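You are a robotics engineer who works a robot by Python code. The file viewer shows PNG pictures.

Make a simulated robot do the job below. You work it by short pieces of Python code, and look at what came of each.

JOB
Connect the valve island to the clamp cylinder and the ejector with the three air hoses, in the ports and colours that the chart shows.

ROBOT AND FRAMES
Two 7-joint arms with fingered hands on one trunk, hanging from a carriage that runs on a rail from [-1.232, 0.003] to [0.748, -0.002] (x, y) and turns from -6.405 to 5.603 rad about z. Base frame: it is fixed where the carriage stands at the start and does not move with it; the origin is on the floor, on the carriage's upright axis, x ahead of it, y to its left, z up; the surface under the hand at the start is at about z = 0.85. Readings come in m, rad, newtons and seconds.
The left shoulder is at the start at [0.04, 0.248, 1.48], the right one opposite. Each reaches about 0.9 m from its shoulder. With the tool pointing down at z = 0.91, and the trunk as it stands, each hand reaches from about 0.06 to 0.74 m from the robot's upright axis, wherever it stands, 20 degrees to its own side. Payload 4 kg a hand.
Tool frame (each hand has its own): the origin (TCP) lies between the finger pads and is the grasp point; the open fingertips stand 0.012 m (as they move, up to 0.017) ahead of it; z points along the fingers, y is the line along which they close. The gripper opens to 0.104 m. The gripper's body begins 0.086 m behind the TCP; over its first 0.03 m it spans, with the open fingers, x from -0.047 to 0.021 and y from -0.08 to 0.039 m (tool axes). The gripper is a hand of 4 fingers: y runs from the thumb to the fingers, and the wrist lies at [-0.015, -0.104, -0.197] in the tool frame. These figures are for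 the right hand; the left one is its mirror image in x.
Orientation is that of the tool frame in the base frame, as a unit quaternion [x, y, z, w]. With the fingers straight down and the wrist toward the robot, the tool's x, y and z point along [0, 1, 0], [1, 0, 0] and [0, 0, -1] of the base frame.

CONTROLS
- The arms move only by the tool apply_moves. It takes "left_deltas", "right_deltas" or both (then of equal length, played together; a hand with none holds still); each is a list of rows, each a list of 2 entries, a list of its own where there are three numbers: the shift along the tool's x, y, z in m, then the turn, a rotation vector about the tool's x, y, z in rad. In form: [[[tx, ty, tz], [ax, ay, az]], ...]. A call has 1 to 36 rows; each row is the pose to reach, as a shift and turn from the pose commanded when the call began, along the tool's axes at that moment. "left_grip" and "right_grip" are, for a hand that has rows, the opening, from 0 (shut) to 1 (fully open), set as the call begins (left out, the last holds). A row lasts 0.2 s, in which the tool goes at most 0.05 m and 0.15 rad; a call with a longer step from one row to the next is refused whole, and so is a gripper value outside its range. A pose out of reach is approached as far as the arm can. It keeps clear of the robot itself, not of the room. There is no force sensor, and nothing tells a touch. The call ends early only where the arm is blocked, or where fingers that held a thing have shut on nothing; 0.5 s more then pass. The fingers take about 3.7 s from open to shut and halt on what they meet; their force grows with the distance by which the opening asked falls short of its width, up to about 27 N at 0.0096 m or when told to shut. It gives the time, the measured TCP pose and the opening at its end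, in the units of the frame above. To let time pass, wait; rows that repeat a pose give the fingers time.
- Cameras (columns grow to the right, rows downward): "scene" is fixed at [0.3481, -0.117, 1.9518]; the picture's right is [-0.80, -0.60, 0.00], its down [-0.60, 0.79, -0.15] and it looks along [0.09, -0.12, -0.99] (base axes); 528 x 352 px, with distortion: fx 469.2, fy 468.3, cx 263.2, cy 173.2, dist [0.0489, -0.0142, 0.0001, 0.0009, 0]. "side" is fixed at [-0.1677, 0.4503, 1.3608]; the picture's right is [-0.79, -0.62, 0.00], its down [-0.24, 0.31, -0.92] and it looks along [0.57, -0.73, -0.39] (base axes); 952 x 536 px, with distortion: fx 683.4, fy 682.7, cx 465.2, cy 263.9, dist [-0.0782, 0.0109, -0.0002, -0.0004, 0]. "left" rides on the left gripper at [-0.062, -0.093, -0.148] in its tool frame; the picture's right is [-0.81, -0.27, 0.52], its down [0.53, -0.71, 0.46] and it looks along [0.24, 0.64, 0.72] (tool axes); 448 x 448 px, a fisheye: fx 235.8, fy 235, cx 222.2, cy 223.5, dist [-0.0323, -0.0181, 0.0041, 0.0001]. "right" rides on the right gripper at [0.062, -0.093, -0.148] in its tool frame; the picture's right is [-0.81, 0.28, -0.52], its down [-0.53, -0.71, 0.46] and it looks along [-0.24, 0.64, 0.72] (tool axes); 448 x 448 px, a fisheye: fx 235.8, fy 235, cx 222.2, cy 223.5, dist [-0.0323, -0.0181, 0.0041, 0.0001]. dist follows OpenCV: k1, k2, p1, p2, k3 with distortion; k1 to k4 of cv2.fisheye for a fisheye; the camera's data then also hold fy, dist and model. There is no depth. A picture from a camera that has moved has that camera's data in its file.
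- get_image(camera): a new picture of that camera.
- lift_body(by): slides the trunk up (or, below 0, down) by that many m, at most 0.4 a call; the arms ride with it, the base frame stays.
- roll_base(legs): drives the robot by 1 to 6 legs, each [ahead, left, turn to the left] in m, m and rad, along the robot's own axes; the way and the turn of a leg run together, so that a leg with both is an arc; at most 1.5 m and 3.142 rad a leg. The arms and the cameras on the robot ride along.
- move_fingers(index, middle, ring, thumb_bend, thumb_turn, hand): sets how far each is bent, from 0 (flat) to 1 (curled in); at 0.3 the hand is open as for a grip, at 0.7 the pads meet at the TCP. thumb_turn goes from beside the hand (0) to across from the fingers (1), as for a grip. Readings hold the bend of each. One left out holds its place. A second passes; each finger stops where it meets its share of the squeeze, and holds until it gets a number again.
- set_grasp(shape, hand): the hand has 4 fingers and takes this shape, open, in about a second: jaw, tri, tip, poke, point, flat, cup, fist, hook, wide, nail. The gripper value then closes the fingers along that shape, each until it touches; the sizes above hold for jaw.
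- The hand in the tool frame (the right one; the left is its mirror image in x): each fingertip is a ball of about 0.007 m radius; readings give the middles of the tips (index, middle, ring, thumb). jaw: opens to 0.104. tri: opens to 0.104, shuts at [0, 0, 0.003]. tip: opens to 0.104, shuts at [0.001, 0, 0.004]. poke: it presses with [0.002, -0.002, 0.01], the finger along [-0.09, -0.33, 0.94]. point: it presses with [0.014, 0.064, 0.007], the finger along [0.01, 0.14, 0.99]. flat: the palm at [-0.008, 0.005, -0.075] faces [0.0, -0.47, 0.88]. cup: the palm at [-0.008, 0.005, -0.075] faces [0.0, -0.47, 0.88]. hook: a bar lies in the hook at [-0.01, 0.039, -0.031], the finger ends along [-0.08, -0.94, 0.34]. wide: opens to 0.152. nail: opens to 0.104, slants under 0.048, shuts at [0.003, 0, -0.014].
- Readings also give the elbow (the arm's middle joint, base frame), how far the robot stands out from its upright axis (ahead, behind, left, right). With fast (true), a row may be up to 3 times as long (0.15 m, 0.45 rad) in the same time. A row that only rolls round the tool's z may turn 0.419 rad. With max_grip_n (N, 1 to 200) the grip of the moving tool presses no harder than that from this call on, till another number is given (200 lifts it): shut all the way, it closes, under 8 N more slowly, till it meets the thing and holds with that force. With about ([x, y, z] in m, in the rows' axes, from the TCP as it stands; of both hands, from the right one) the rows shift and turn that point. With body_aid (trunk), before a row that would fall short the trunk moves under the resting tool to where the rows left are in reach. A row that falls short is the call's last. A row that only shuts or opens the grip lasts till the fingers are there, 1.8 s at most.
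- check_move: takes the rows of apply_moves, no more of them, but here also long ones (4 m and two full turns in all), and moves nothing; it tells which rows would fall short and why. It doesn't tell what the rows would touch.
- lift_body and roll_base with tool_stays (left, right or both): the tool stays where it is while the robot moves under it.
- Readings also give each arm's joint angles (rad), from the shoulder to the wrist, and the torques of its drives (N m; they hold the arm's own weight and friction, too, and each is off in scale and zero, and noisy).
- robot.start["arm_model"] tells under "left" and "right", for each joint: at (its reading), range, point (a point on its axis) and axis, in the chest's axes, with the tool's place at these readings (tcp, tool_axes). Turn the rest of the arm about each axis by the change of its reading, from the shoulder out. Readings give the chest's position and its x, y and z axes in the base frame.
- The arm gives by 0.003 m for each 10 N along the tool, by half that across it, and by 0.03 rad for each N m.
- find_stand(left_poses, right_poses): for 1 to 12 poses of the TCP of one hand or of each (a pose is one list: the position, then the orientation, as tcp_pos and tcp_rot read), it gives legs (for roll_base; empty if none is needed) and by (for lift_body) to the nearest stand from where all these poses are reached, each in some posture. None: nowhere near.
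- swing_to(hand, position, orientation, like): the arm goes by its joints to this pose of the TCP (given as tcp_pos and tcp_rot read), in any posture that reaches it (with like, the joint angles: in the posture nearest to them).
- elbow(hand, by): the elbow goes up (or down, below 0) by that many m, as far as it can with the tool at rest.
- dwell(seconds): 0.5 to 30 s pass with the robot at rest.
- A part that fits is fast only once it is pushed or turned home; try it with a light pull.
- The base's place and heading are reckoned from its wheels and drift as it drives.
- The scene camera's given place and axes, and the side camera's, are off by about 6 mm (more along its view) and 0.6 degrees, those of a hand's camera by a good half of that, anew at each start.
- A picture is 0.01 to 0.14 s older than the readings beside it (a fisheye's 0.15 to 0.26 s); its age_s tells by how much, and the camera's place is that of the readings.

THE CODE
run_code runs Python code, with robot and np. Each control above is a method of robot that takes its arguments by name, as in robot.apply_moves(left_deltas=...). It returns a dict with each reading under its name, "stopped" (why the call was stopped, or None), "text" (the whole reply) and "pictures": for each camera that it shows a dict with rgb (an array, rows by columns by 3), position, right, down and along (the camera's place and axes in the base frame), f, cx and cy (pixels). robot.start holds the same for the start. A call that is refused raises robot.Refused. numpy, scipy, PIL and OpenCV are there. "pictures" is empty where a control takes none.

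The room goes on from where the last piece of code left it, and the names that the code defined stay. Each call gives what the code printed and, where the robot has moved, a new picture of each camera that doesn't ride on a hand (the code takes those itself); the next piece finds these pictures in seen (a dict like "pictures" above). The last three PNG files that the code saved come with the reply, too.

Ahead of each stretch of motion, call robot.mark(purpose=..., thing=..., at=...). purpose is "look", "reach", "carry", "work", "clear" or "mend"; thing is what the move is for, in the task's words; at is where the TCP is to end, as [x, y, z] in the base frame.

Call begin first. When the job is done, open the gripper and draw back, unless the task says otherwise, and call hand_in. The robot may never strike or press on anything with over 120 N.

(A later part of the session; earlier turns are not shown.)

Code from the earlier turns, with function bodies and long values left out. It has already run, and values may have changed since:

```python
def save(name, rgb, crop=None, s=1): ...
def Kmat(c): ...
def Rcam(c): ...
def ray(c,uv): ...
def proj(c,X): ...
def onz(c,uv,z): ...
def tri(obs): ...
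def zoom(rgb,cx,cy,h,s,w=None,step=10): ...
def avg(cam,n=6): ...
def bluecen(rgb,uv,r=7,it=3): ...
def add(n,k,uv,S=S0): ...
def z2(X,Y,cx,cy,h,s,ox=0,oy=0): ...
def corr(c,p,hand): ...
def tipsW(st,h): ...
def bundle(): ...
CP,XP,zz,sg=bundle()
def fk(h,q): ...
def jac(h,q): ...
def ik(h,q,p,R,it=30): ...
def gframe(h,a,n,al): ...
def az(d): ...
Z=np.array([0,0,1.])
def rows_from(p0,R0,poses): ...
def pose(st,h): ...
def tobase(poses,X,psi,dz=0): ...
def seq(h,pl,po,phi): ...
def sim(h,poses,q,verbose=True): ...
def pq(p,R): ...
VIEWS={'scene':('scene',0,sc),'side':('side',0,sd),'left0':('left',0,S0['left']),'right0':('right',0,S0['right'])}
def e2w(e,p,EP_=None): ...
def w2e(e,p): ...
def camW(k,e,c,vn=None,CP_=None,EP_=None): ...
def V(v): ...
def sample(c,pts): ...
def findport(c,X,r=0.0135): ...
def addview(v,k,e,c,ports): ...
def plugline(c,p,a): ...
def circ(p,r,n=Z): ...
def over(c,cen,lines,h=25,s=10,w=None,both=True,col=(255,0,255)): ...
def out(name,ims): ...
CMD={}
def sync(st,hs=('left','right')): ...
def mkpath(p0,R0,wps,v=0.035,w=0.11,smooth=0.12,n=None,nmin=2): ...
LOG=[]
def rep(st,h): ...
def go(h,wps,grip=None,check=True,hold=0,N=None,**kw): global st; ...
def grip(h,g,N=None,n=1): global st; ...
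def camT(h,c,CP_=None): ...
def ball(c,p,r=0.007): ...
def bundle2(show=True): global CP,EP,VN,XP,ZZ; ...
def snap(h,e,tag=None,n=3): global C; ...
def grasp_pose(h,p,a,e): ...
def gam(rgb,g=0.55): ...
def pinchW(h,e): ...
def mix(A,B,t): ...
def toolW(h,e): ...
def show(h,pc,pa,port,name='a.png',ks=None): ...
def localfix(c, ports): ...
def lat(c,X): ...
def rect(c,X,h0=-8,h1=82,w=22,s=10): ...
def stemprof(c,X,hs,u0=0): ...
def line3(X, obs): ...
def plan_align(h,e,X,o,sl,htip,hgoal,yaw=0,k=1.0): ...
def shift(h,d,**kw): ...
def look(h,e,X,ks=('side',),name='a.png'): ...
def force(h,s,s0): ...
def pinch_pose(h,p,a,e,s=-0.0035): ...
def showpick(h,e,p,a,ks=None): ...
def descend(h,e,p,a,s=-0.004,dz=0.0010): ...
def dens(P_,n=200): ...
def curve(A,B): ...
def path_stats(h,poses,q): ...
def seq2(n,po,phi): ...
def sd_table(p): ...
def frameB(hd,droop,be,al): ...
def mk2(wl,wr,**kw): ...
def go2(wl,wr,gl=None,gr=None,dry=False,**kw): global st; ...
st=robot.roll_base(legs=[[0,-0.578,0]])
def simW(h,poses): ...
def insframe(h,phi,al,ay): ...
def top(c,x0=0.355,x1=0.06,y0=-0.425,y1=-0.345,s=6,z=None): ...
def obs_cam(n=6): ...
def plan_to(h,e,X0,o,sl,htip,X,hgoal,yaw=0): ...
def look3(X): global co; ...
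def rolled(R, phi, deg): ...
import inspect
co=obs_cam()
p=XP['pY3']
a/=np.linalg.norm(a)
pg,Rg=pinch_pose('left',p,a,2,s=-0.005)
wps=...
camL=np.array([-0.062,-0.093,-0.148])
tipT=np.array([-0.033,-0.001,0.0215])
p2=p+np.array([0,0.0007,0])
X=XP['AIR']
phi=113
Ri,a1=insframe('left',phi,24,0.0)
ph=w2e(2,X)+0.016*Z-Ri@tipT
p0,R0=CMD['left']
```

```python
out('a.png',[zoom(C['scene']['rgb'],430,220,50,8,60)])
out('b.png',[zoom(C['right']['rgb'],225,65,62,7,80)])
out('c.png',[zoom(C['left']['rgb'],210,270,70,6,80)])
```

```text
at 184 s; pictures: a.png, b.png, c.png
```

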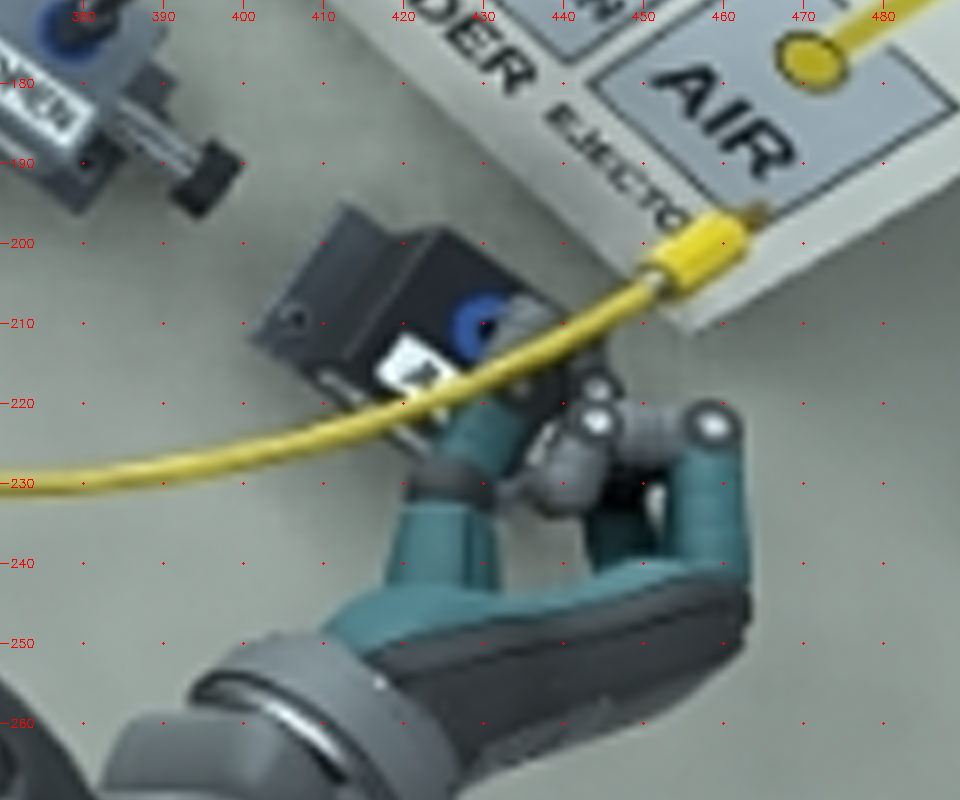

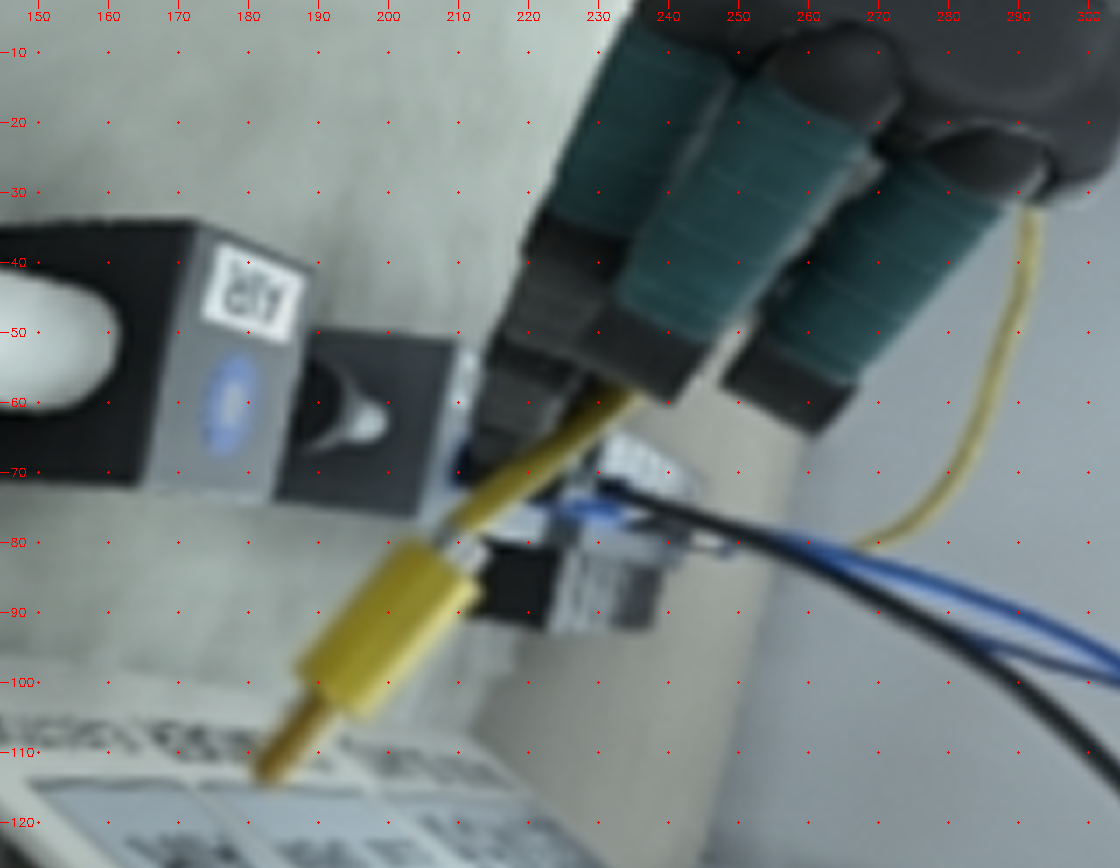

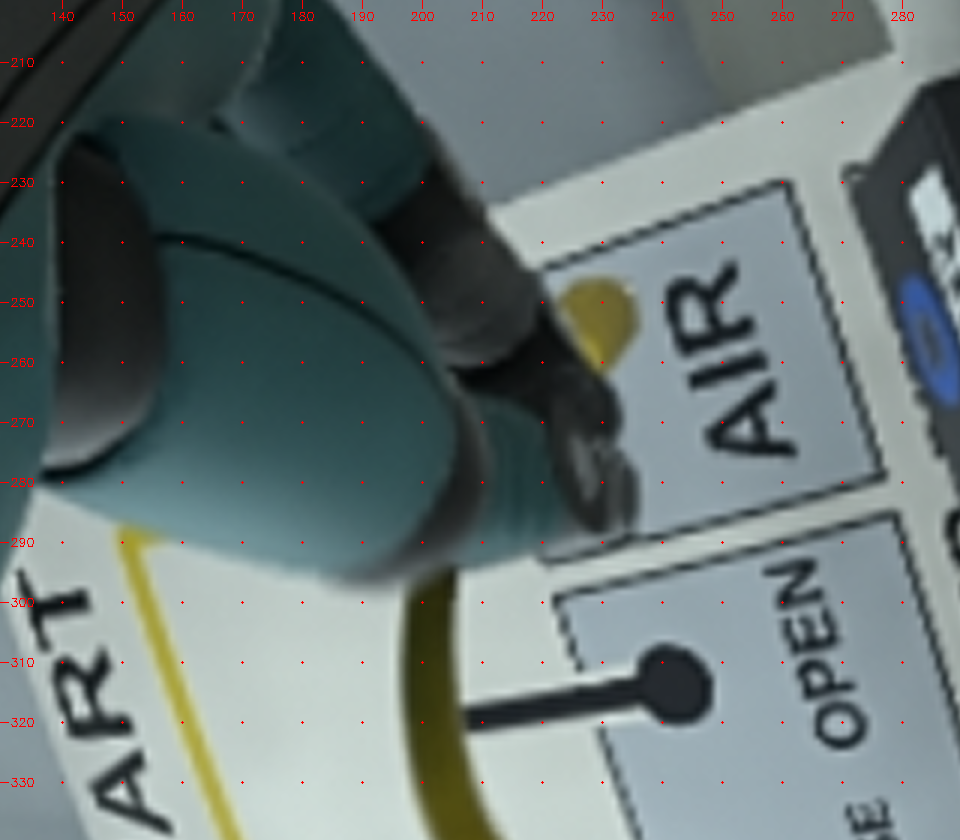

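```python
tip3,e1=tri([(C['scene'],(465.5,195.7)),(co,(182,114))]); fer3,e2=tri([(C['scene'],(451.3,205)),(co,(210.5,81.3))])
print(tip3,e1,fer3,e2,np.linalg.norm(tip3-fer3),(tip3-fer3)/np.linalg.norm(tip3-fer3))
pt,Rt=toolW('left',2); print('in tool',Rt.T@(tip3-pt),Rt.T@(fer3-pt))
for i,(h,cm,s) in enumerate(LOG):
    T=tipsW(s,h); op=[v for k,v in s.items() if k.startswith(h) and 'open' in k]
    if T[[0,3],2].min()<0.868 or (i and tipsW(LOG[i-1][2],h)[[0,3],2].min()<0.868):
        pp,RR=pose(s,h); print(i,h,round(s.get('time',s.get('t',0)),1),op,'tips z',np.round(T[[0,3],2],4),'tcp',np.round(pp,4),'tool',np.round((T[[0,3]]-pp)@RR*1000,1).tolist())
print(list(VIEWS))
out('a.png',[zoom(C['scene']['rgb'],370,165,85,5,110)])
```

```text
[ 0.065  -0.455   0.9271] [array([-0.1,  0.1]), array([0. , 0.3])] [ 0.0828 -0.4145  0.9459] [array([-0.1,  0.1]), array([0. , 0.3])] 0.048080175800573804 [-0.3705 -0.842  -0.3922]
in tool [0.0001 0.0547 0.058 ] [0.005  0.0223 0.0227]
1 right 0 [0.019] tips z [0.8651 0.8601] tcp [ 0.642  -0.1926  0.8645] tool [[8.1, 16.8, 3.6], [0.5, -17.9, 3.5]]
2 right 0 [0.0191] tips z [0.8644 0.8608] tcp [ 0.6429 -0.1925  0.8647] tool [[8.1, 16.8, 3.6], [0.5, -17.9, 3.5]]
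3 right 0 [0.0026] tips z [0.8653 0.8606] tcp [ 0.644  -0.1932  0.8644] tool [[12.2, 4.4, 3.0], [-1.7, -11.8, 3.0]]
4 right 0 [0.023] tips z [0.8633 0.8609] tcp [ 0.6442 -0.1918  0.8631] tool [[7.2, 16.4, 2.7], [0.7, -14.5, 1.9]]
5 right 0 [0.0214] tips z [0.884  0.8819] tcp [ 0.6386 -0.1936  0.8851] tool [[8.4, 16.6, 5.1], [-0.2, -17.9, 3.4]]
7 right 0 [0.0192] tips z [0.8592 0.8598] tcp [ 0.6448 -0.1951  0.8625] tool [[0.7, 17.3, 4.0], [0.1, -18.9, 3.0]]
8 right 0 [0.0091] tips z [0.8601 0.8589] tcp [ 0.6445 -0.1939  0.8626] tool [[1.3, 11.6, 3.3], [-0.7, -13.4, 3.8]]
9 right 0 [0.0098] tips z [0.9686 0.9646] tcp [ 0.5594 -0.2813  0.97  ] tool [[1.3, 11.6, 3.3], [1.2, -12.7, 2.9]]
21 right 0 [0.0224] tips z [0.8586 0.8603] tcp [ 0.7024 -0.2979  0.8626] tool [[0.3, 18.0, 4.6], [1.2, -19.4, 3.2]]
22 right 0 [0.007] tips z [0.8593 0.8598] tcp [ 0.7023 -0.2975  0.8622] tool [[1.2, 9.4, 3.9], [1.9, -12.8, 3.6]]
23 right 0 [0.0061] tips z [0.9423 0.9422] tcp [ 0.492  -0.3933  0.9453] tool [[1.4, 11.1, 4.7], [1.9, -12.8, 3.6]]
33 right 0 [0.0237] tips z [0.8592 0.8603] tcp [ 0.8022 -0.1794  0.863 ] tool [[-0.5, 17.9, 4.1], [-0.5, -17.5, 2.7]]
34 right 0 [0.018] tips z [0.8575 0.8593] tcp [ 0.802  -0.1791  0.8602] tool [[1.8, 12.1, 4.0], [1.4, -12.0, 1.7]]
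35 right 0 [0.0153] tips z [0.8845 0.8855] tcp [ 0.7988 -0.1829  0.8865] tool [[1.7, 11.5, 3.2], [1.0, -13.1, 1.6]]
38 right 0 [0.0213] tips z [0.8612 0.8611] tcp [ 0.788  -0.3264  0.8644] tool [[0.1, 18.4, 3.7], [0.5, -19.3, 3.8]]
39 right 0 [0.0077] tips z [0.8591 0.8607] tcp [ 0.7869 -0.3261  0.8622] tool [[0.6, 12.6, 3.8], [1.4, -10.7, 2.3]]
40 right 0 [0.0076] tips z [0.9424 0.9429] tcp [ 0.5664 -0.3889  0.9452] tool [[1.1, 12.3, 4.4], [1.4, -10.7, 2.3]]
46 left 0 [0.0197] tips z [0.8507 0.8489] tcp [ 0.1831 -0.0842  0.8531] tool [[0.6, 17.8, 4.3], [-0.6, -18.4, 2.6]]
47 left 0 [0.0074] tips z [0.8508 0.8495] tcp [ 0.1831 -0.0842  0.853 ] tool [[-0.7, 10.9, 3.7], [1.3, -10.5, 2.1]]
48 left 0 [0.0063] tips z [0.9672 0.9668] tcp [ 0.2972 -0.3519  0.969 ] tool [[-0.7, 10.9, 3.7], [-0.5, -12.0, 3.4]]
63 left 0 [0.023] tips z [0.8586 0.8602] tcp [-0.0397 -0.2083  0.8624] tool [[-0.2, 17.4, 4.4], [-1.0, -18.5, 2.9]]
64 left 0 [0.0092] tips z [0.8585 0.8606] tcp [-0.0395 -0.208   0.8619] tool [[-0.1, 9.2, 3.9], [-0.7, -14.2, 1.8]]
65 left 0 [0.0093] tips z [0.9487 0.9499] tcp [ 0.234  -0.3888  0.9514] tool [[-0.8, 10.3, 4.3], [-0.8, -13.8, 2.7]]
73 left 0 [0.0205] tips z [0.8597 0.8599] tcp [ 0.0286 -0.3078  0.8628] tool [[-0.5, 18.8, 3.8], [-0.4, -19.6, 3.4]]
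74 left 0 [0.0082] tips z [0.8606 0.8599] tcp [ 0.0288 -0.3077  0.8623] tool [[-2.8, 10.4, 3.3], [-0.6, -12.4, 3.0]]
75 left 0 [0.0001] tips z [0.9479 0.9489] tcp [ 0.0937 -0.3853  0.9507] tool [[-1.4, 4.8, 3.8], [-0.1, -6.9, 4.1]]
['scene', 'side', 'left0', 'right0', 'right1', 'left1', 'r2', 'r3', 'r4', 'l2', 'r5']
at 184 s; pictures: a.png
```

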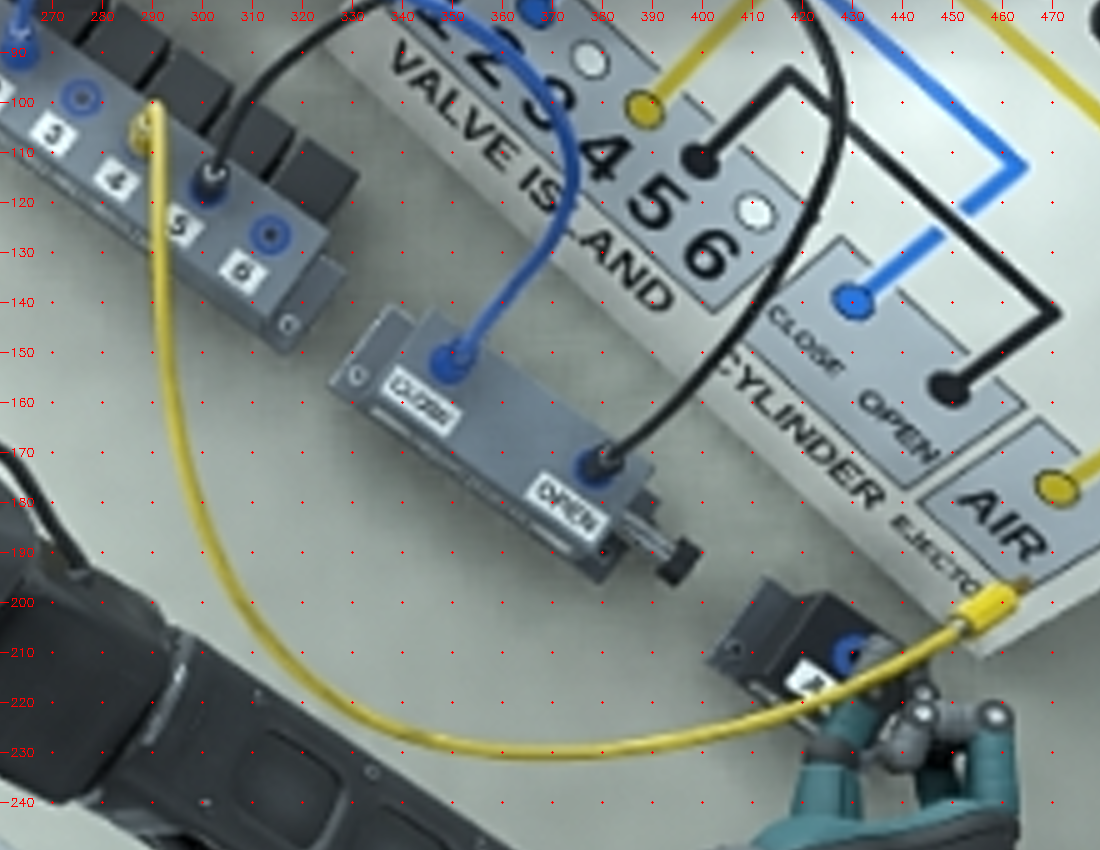

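```python
p0,R0=CMD['left']
R1=insframe('left',113,0,0)[0]; R2=insframe('left',110,-3,0)[0]
wps=[(np.array([0.090,-0.378,0.985]),R1),(np.array([0.06,-0.33,0.988]),R2),(np.array([0.0,-0.26,0.98]),insframe('left',108,2,0)[0])]
ps=mkpath(p0,R0,wps,v=0.014,w=0.06); print(len(ps)); print(robot.check_move(left_deltas=rows_from(p0,R0,ps))['text'])
print(min((q+R@camL)[2] for q,R in ps))
robot.mark(purpose="mend",thing="yellow hose that slipped: carry it to the free bench",at=[0.0,-0.26,0.98])
go('left',wps,v=0.014,w=0.06)
snap('left',2); co=obs_cam(); out('a.png',[zoom(C['scene']['rgb'],420,260,60,6,80)]); out('b.png',[C['left']['rgb'],C['right']['rgb']])
```

```text
20
every row is in reach
left fingertips at the last pose, as now bent (base frame): [[0.0, -0.262, 0.977], [-0.016, -0.204, 0.99], [-0.016, -0.196, 1.006], [0.004, -0.261, 0.984]]
0.9189711965364796
left t 186.2 stop stopped in row 1 (left hand): the held thing left the tool; the commanded pose is now the measured one tcp [ 0.0942 -0.3856  0.9518] err mm [  94.2 -125.6  -28.2] rot [0.344 0.131 0.09 ] open 0.0001 bend [0.7, 1.0, 1.0, 0.7, 1.0]
   tips [[-0.0023, 0.0014, 0.0027], [0.0094, -0.0028, -0.0587], [0.0245, -0.004, -0.0657], [0.0047, -0.0029, 0.0029]] 
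   q [0.332, 0.215, -1.592, 1.471, -1.009, -1.145, 0.45] tau [8.21, -5.22, 2.83, 6.28, -1.04, -0.26, 0.0] chest [0.1584, 0.0003, 1.4809]
    ["left joints allow a turn about the tool's z of: [2.094, -1.047]", 'stopped in row 1 (left hand): the held thing left the tool; the commanded pose is now the measured one']
obs shift [-0.1793 -0.0969] 0.975
at 187 s; pictures: scene, side, a.png, b.png
```

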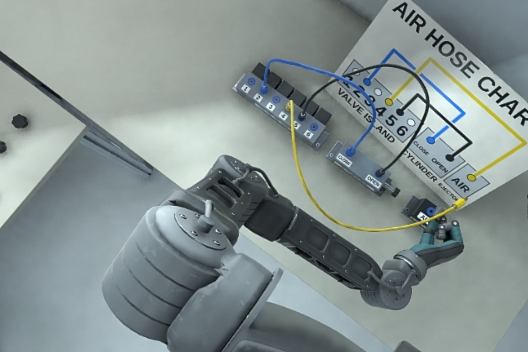

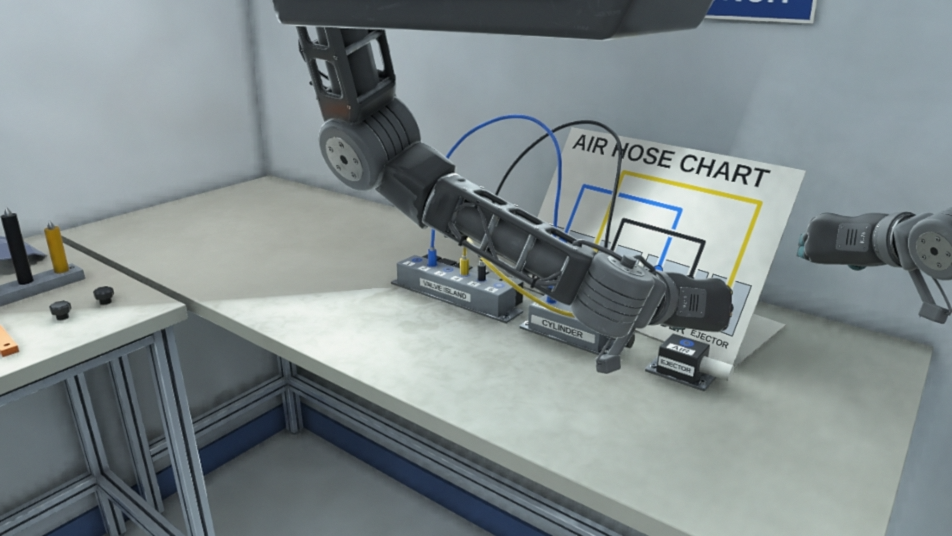

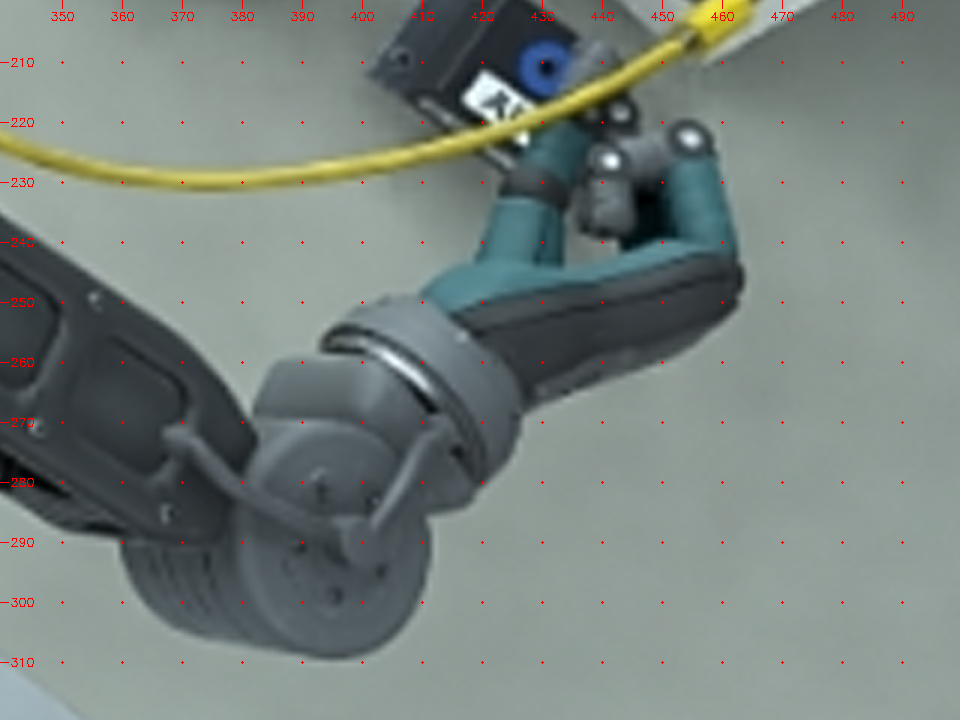

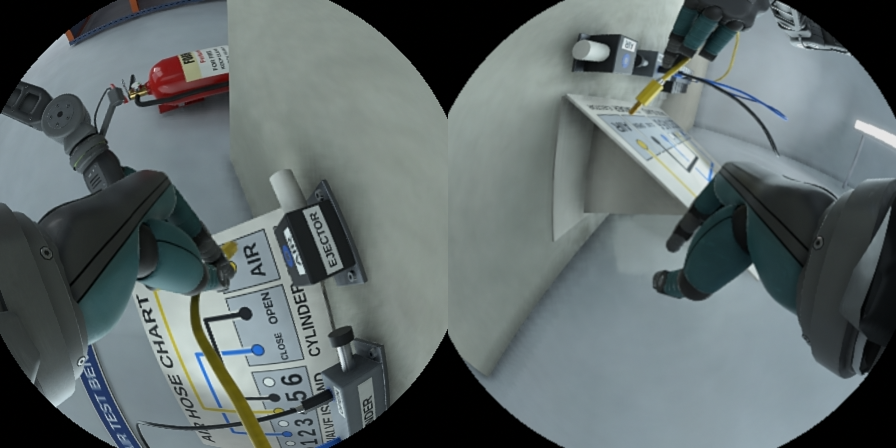

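```python
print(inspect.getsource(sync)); sync('left'); print(CMD['left'])
go('left',wps,v=0.014,w=0.06)
if st['stopped']: sync('left')
snap('left',2); co=obs_cam(); out('a.png',[zoom(C['scene']['rgb'],420,270,60,6,80)]); out('b.png',[C['left']['rgb'],C['right']['rgb']])
```

```text
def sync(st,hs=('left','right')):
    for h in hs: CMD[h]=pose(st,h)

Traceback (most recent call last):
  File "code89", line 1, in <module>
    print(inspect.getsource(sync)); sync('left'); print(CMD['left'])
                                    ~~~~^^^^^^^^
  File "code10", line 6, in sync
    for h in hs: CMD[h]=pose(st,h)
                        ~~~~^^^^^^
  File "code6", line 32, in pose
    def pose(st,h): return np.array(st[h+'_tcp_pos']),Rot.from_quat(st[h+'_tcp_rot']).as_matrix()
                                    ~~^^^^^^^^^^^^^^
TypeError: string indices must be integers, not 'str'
at 187 s; pictures: none, as the robot has not moved
```

```python
sync(st,('left',))
go('left',wps,v=0.014,w=0.06)
if st['stopped']: sync(st,('left',))
snap('left',2); co=obs_cam(); out('a.png',[zoom(C['scene']['rgb'],420,270,60,6,80)]); out('b.png',[C['left']['rgb'],C['right']['rgb']])
```

```text
left t 193.1 stop None tcp [ 0.0002 -0.2602  0.978 ] err mm [ 0.2 -0.2 -2. ] rot [-0.001 -0.005  0.002] open 0.0001 bend [0.74, 1.0, 1.0, 0.7, 1.0]
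   tips [[-0.0041, -0.0077, -0.001], [0.0086, -0.0015, -0.059], [0.0245, -0.004, -0.0657], [0.007, 0.0045, 0.0001]] 
   q [0.077, -0.079, -1.679, 1.112, -1.55, -1.328, 0.408] tau [2.11, -8.96, 0.49, 5.94, -1.06, -0.61, -0.02] chest [0.1584, 0.0002, 1.4809]
    ["left joints allow a turn about the tool's z of: [0.873, -0.175]"]
obs shift [-0.1366 -0.0544] 0.998
at 194 s; pictures: scene, side, a.png, b.png
```

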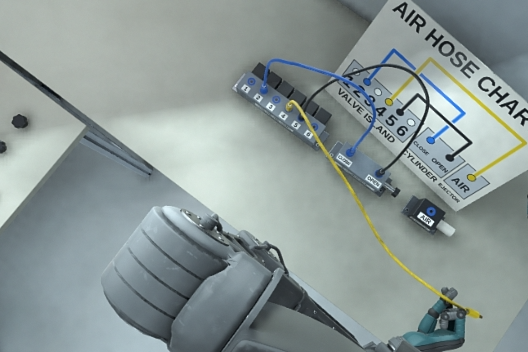

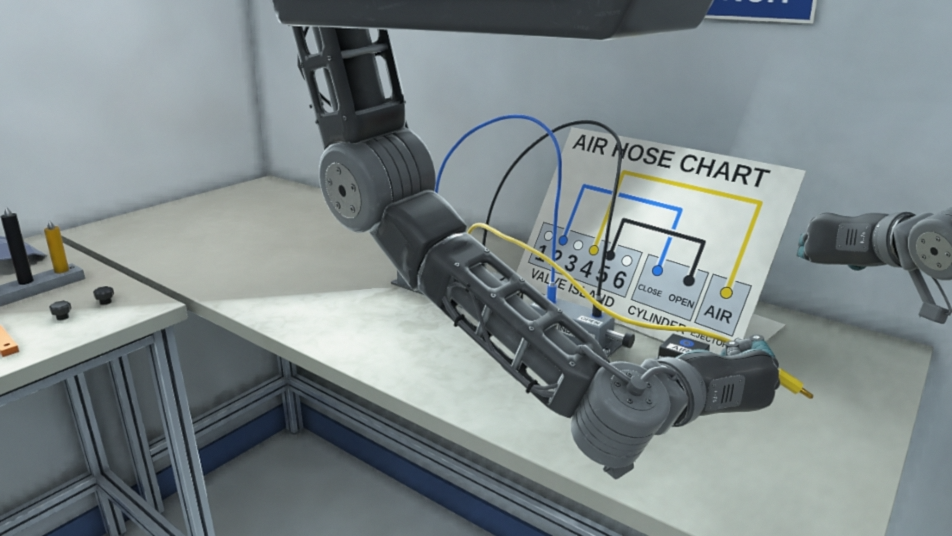

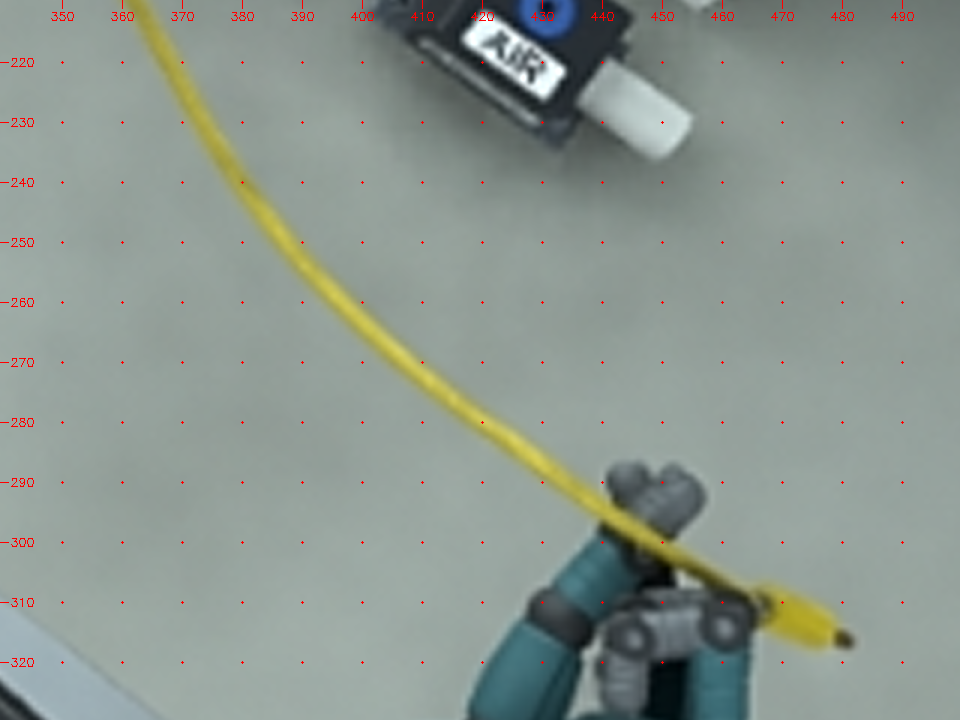

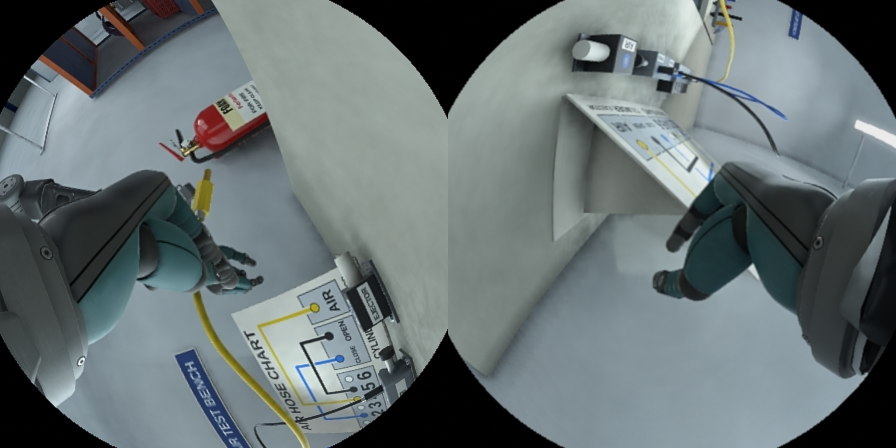

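```python
out('a.png',[zoom(C['side']['rgb'],770,370,45,8,60),zoom(C['left']['rgb'],205,230,90,4,60)])
tip3,e1=tri([(C['scene'],(481.5,316.5)),(C['side'],(813,396.5)),(C['left'],(210,169))]); b3,e2=tri([(C['scene'],(467.5,310.8)),(C['left'],(202.5,210))])
print(tip3,e1,b3,e2,(tip3-b3)/np.linalg.norm(tip3-b3))
p0,R0=CMD['left']; F=lambda ph,al:insframe('left',ph,al,0)[0]
wps=[(np.array([-0.002,-0.24,0.925]),F(108,28)),(np.array([0.0,-0.235,0.89]),F(112,55)),(np.array([0.0,-0.225,0.878]),F(120,82))]
ps=mkpath(p0,R0,wps,v=0.014,w=0.09); print(len(ps)); print(robot.check_move(left_deltas=rows_from(p0,R0,ps))['text'])
print([round((q+R@camL)[2],3) for q,R in ps]); q=simW('left',ps[::4]+[ps[-1]])
```

```text
[-0.0889 -0.2613  0.9502] [array([0.4, 0.2]), array([-0.7,  0.1]), array([0.2, 0.1])] [-0.0518 -0.2509  0.97  ] [array([0., 0.]), array([0., 0.])] [-0.8557 -0.2404 -0.4582]
18
every row is in reach
left fingertips at the last pose, as now bent (base frame): [[0.004, -0.217, 0.878], [0.0, -0.225, 0.938], [0.01, -0.236, 0.947], [-0.001, -0.233, 0.879]]
[np.float64(0.924), np.float64(0.927), np.float64(0.93), np.float64(0.933), np.float64(0.937), np.float64(0.941), np.float64(0.947), np.float64(0.954), np.float64(0.961), np.float64(0.967), np.float64(0.974), np.float64(0.981), np.float64(0.989), np.float64(0.997), np.float64(1.004), np.float64(1.01), np.float64(1.014), np.float64(1.016)]
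   [ 0.06 -0.06 -1.66  1.14 -1.54 -1.3   0.41] 0.0 0.03 elb [0.06 0.2  1.16]
   [-0.01 -0.01 -1.54  1.27 -1.36 -1.12  0.43] 0.0 0.07 elb [0.04 0.21 1.16]
   [-0.05  0.03 -1.41  1.39 -1.07 -0.96  0.37] 0.0 0.11 elb [0.03 0.23 1.16]
   [-0.06  0.05 -1.29  1.48 -0.69 -0.86  0.29] 0.0 0.14 elb [0.03 0.24 1.15]
   [-0.04  0.08 -1.21  1.52 -0.32 -0.83  0.25] 0.0 0.12 elb [0.04 0.25 1.15]
   [-0.03  0.09 -1.21  1.52 -0.29 -0.82  0.25] 0.0 0.03 elb [0.04 0.25 1.15]
at 196 s; pictures: scene, side, a.png
```

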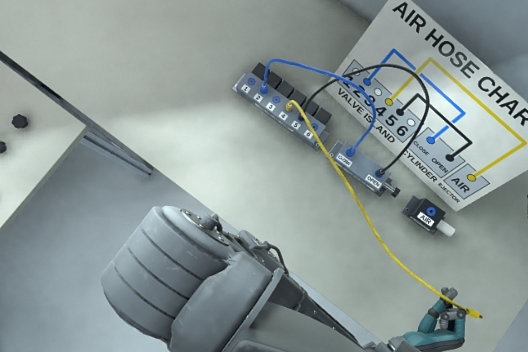

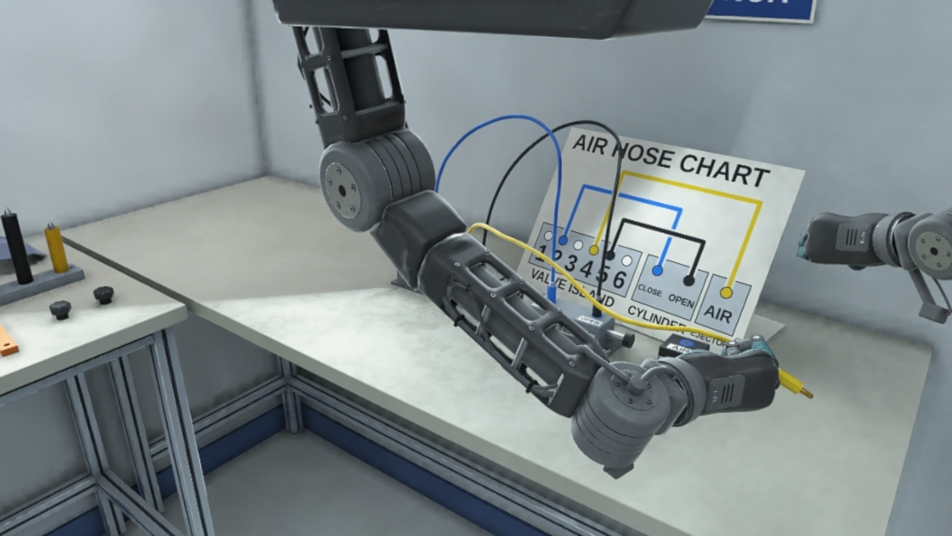

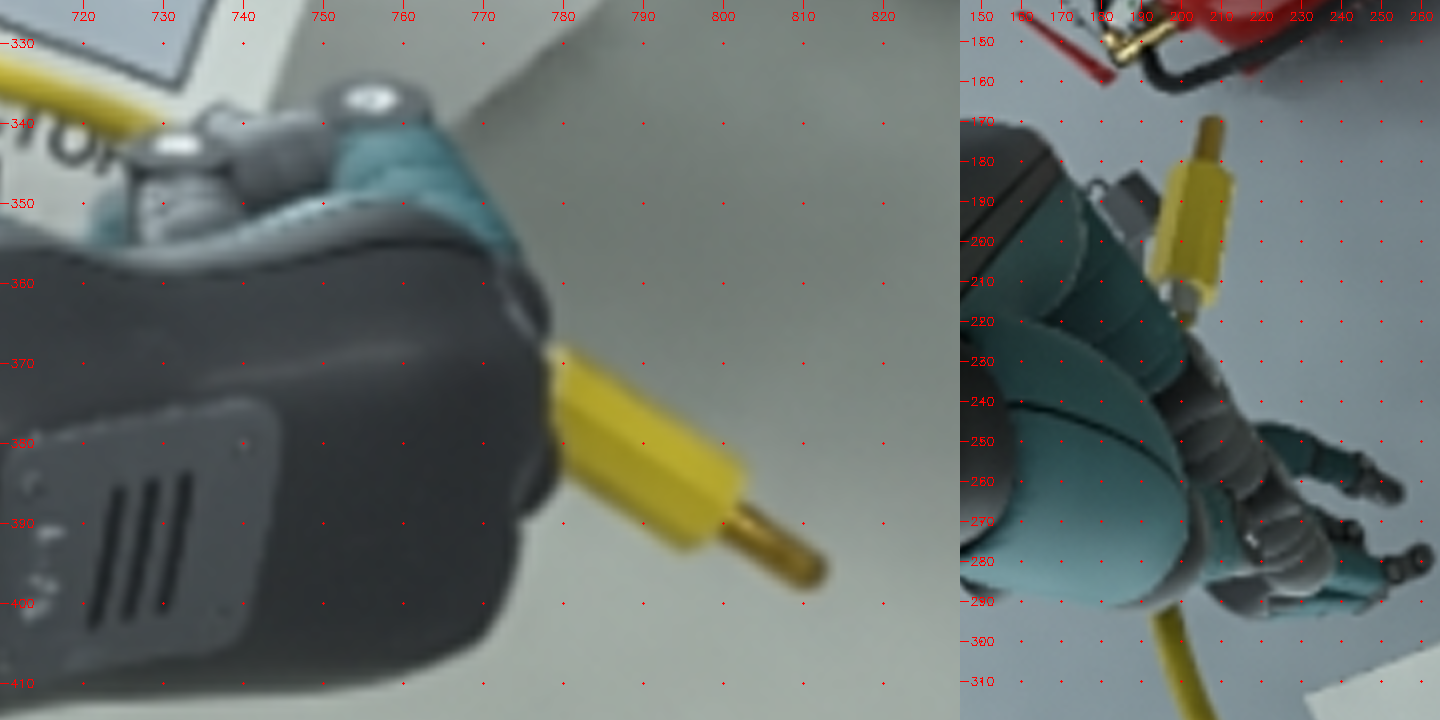

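```python
wps=[(np.array([0.0,-0.238,0.925]),F(96,26)),(np.array([0.003,-0.233,0.885]),F(95,52)),(np.array([0.003,-0.222,0.876]),F(100,82))]
robot.mark(purpose="mend",thing="lay the yellow hose's free end on the bench",at=wps[-1][0].tolist())
go('left',wps,v=0.014,w=0.09)
if st['stopped']: sync(st,('left',))
snap('left',2); out('a.png',[zoom(C['scene']['rgb'],440,300,50,6,70),zoom(C['side']['rgb'],730,450,50,6,70)]); out('b.png',[C['left']['rgb'],C['right']['rgb']])
```

```text
left t 199.9 stop None tcp [ 0.0017 -0.2219  0.8775] err mm [-1.3  0.1  1.5] rot [ 0.001 -0.002  0.   ] open 0.0001 bend [0.74, 1.0, 1.0, 0.7, 1.0]
   tips [[-0.0041, -0.0077, -0.001], [0.0086, -0.0015, -0.059], [0.0245, -0.004, -0.0657], [0.007, 0.0045, 0.0001]] 
   q [0.237, 0.183, -1.436, 1.532, 0.105, -0.747, 0.028] tau [6.63, -5.74, 2.25, 6.47, -0.18, 0.55, -0.01] chest [0.1583, 0.0003, 1.4804]
    ["left joints allow a turn about the tool's z of: [1.745, -1.047]"]
at 200 s; pictures: scene, side, a.png, b.png
```

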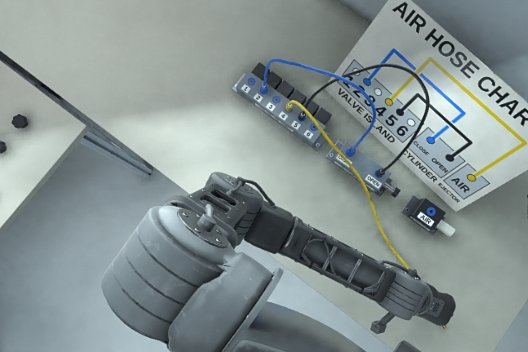

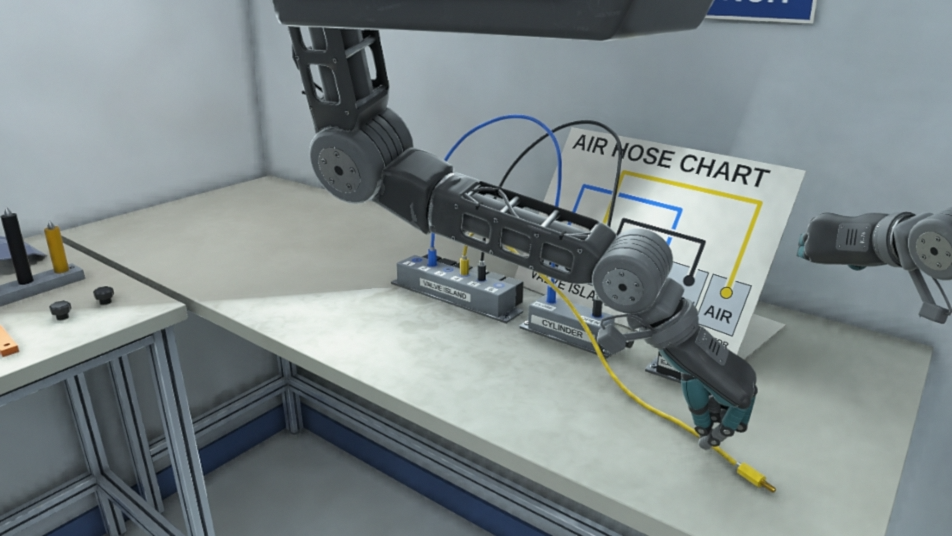

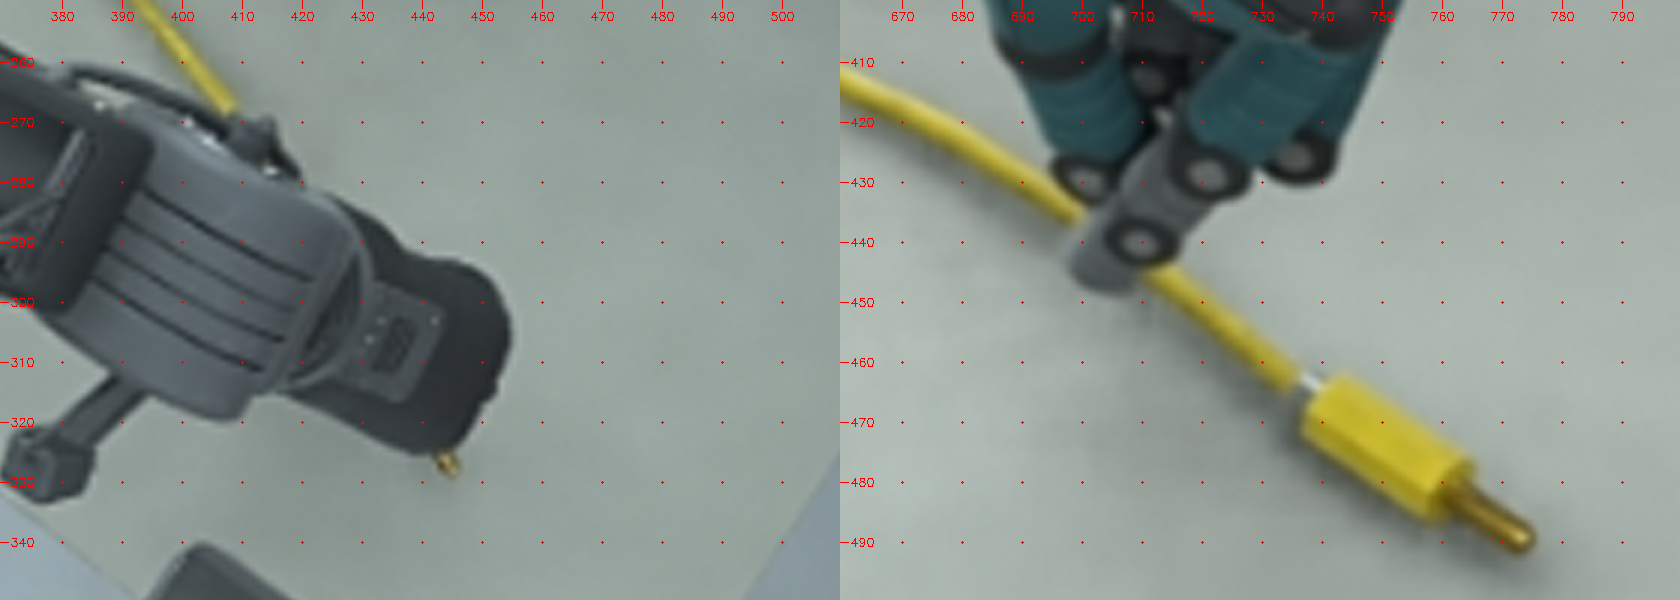

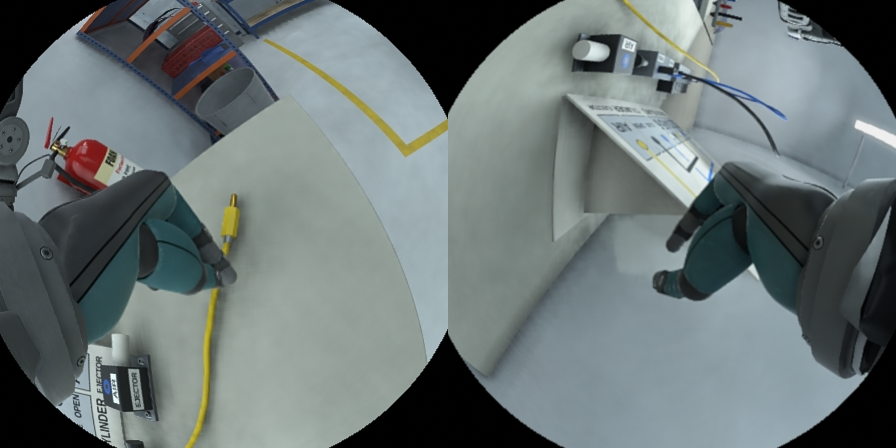

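```python
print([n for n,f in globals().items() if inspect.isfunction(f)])
tip3,e1=tri([(C['scene'],(445.3,328)),(C['side'],(773.5,489.7)),(C['left'],(234,194))]); print(tip3,e1)
bs=onz(C['side'],(740,465.3),0.857); ts=onz(C['side'],(773.5,489.7),0.857); print(bs,ts,np.linalg.norm(ts-bs))
a=(ts-bs)/np.linalg.norm(ts-bs); p=bs+0.014*a; print(p,np.degrees(np.arctan2(a[1],a[0])))
out('a.png',[over(C[k],p,plugline(C[k],p,a),hh,s,w=hh) for k,hh,s in [('scene',24,10),('side',30,8),('left',40,6)]])
```

```text
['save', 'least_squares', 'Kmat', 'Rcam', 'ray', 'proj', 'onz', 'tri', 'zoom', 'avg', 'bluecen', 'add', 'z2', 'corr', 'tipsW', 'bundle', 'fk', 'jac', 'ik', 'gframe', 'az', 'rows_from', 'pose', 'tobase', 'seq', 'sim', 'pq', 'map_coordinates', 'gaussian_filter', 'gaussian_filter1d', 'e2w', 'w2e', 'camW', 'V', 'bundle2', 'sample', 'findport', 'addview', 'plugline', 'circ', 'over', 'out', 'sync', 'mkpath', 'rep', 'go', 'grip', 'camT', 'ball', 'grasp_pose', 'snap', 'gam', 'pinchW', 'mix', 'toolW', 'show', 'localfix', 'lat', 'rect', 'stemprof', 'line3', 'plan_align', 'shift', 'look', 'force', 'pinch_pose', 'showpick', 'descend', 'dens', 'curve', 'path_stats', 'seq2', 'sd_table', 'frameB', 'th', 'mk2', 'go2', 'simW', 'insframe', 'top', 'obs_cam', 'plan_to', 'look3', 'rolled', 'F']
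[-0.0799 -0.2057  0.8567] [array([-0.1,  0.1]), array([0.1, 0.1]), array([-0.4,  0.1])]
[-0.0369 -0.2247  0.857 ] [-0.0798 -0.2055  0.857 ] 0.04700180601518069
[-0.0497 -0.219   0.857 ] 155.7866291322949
at 200 s; pictures: a.png
```

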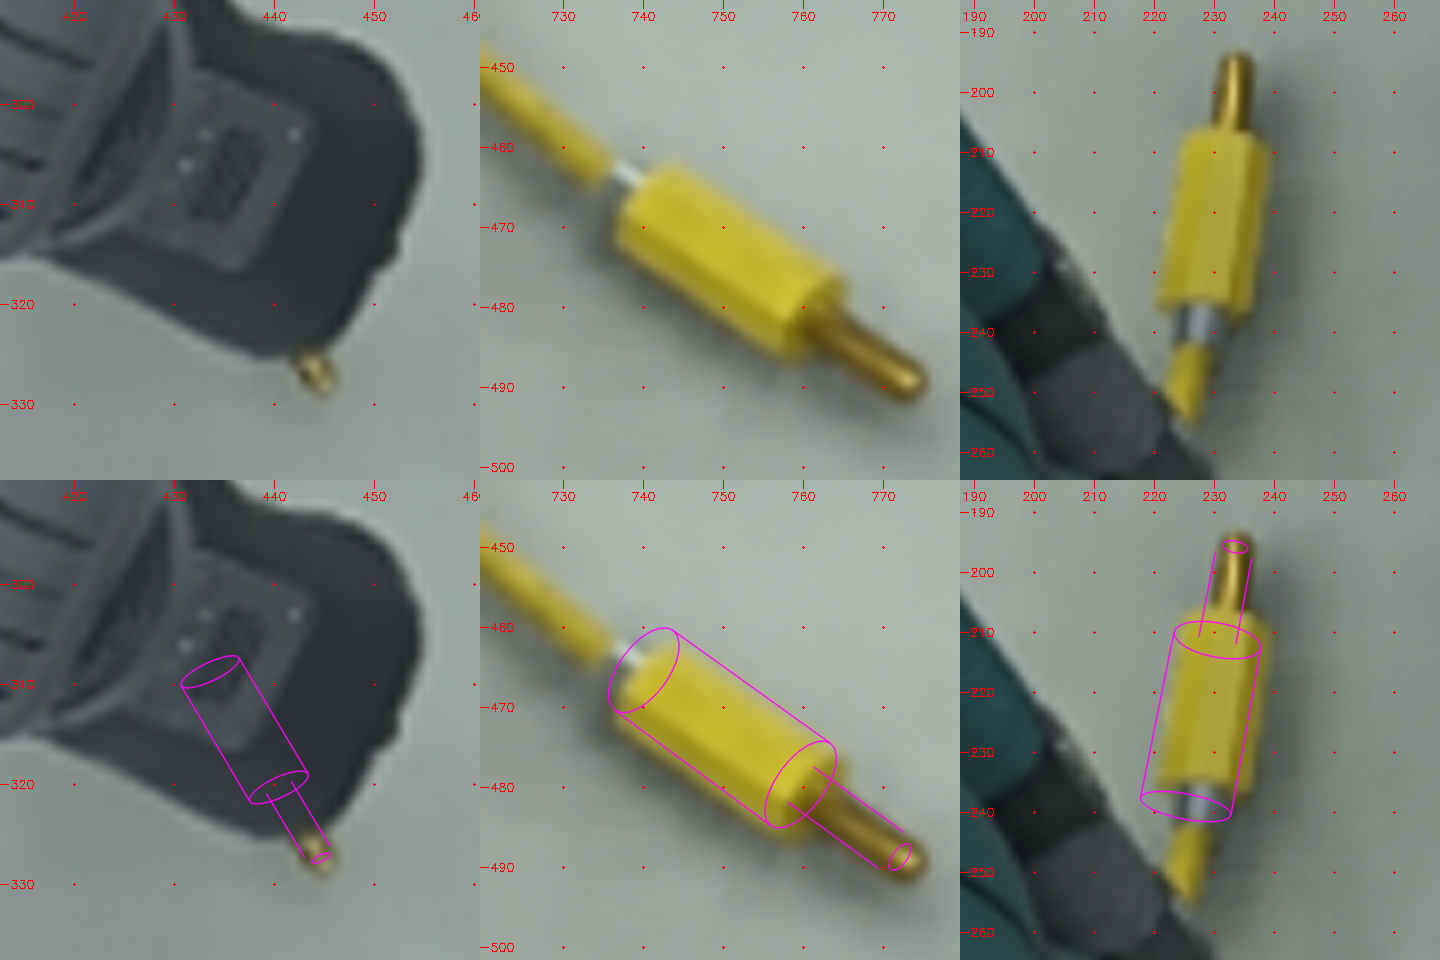

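```python
bs,e=tri([(C['side'],(740.5,466.7)),(C['left'],(228.2,236.3))]); print(bs,e)
a=(tip3-bs)*[1,1,0]; a/=np.linalg.norm(a); p=0.5*(bs+0.014*a+tip3-0.031*a); print(p); p[2]=0.8568; print(p,np.degrees(np.arctan2(a[1],a[0])))
pg,Rg=pinch_pose('left',p,a,2,s=-0.005); Rg=rolled(Rg,0,-3); print(Rg[:,1]); p0,R0=CMD['left']
robot.mark(purpose="mend",thing="pinch the yellow hose's free plug anew",at=pg.tolist())
go('left',[(p0+[-0.004,0.006,0.022],mix(R0,Rg,0.12)),(pg+0.04*Z-0.015*a,mix(R0,Rg,0.9)),(pg+0.019*Z-0.003*a,Rg)],grip=0.21,N=200)
if st['stopped']: sync(st,('left',))
snap('left',2); showpick('left',2,p,a,[('left',40,6),('side',30,8)])
```

```text
[-0.0382 -0.2213  0.8574] [array([-0.4,  0.4]), array([-0.6, -0.2])]
[-0.0511 -0.2165  0.857 ]
[-0.0511 -0.2165  0.8568] 159.63644058070926
[-0.3475 -0.9362 -0.0523]
left t 203.5 stop None tcp [-0.0436 -0.2203  0.8792] err mm [-1.2  0.6 -0.7] rot [-0.002  0.004  0.002] open 0.0201 bend [0.61, 0.93, 0.95, 0.62, 1.0]
   tips [[-0.0015, 0.0178, 0.0046], [0.0093, -0.0041, -0.0458], [0.0252, -0.0075, -0.0548], [-0.0003, -0.0188, 0.0026]] 
   q [-0.213, -0.03, -0.962, 1.44, -0.278, -0.607, 0.866] tau [2.99, -7.26, -1.89, 6.25, -0.03, 0.66, -0.02] chest [0.1583, 0.0003, 1.481]
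    ["left joints allow a turn about the tool's z of: [2.443, -0.175]"]
tips s,lat,z [[ -5.2738  17.9922  18.1139]
 [ -7.1433 -18.5076  21.1589]]
at 204 s; pictures: scene, side, a.png
```

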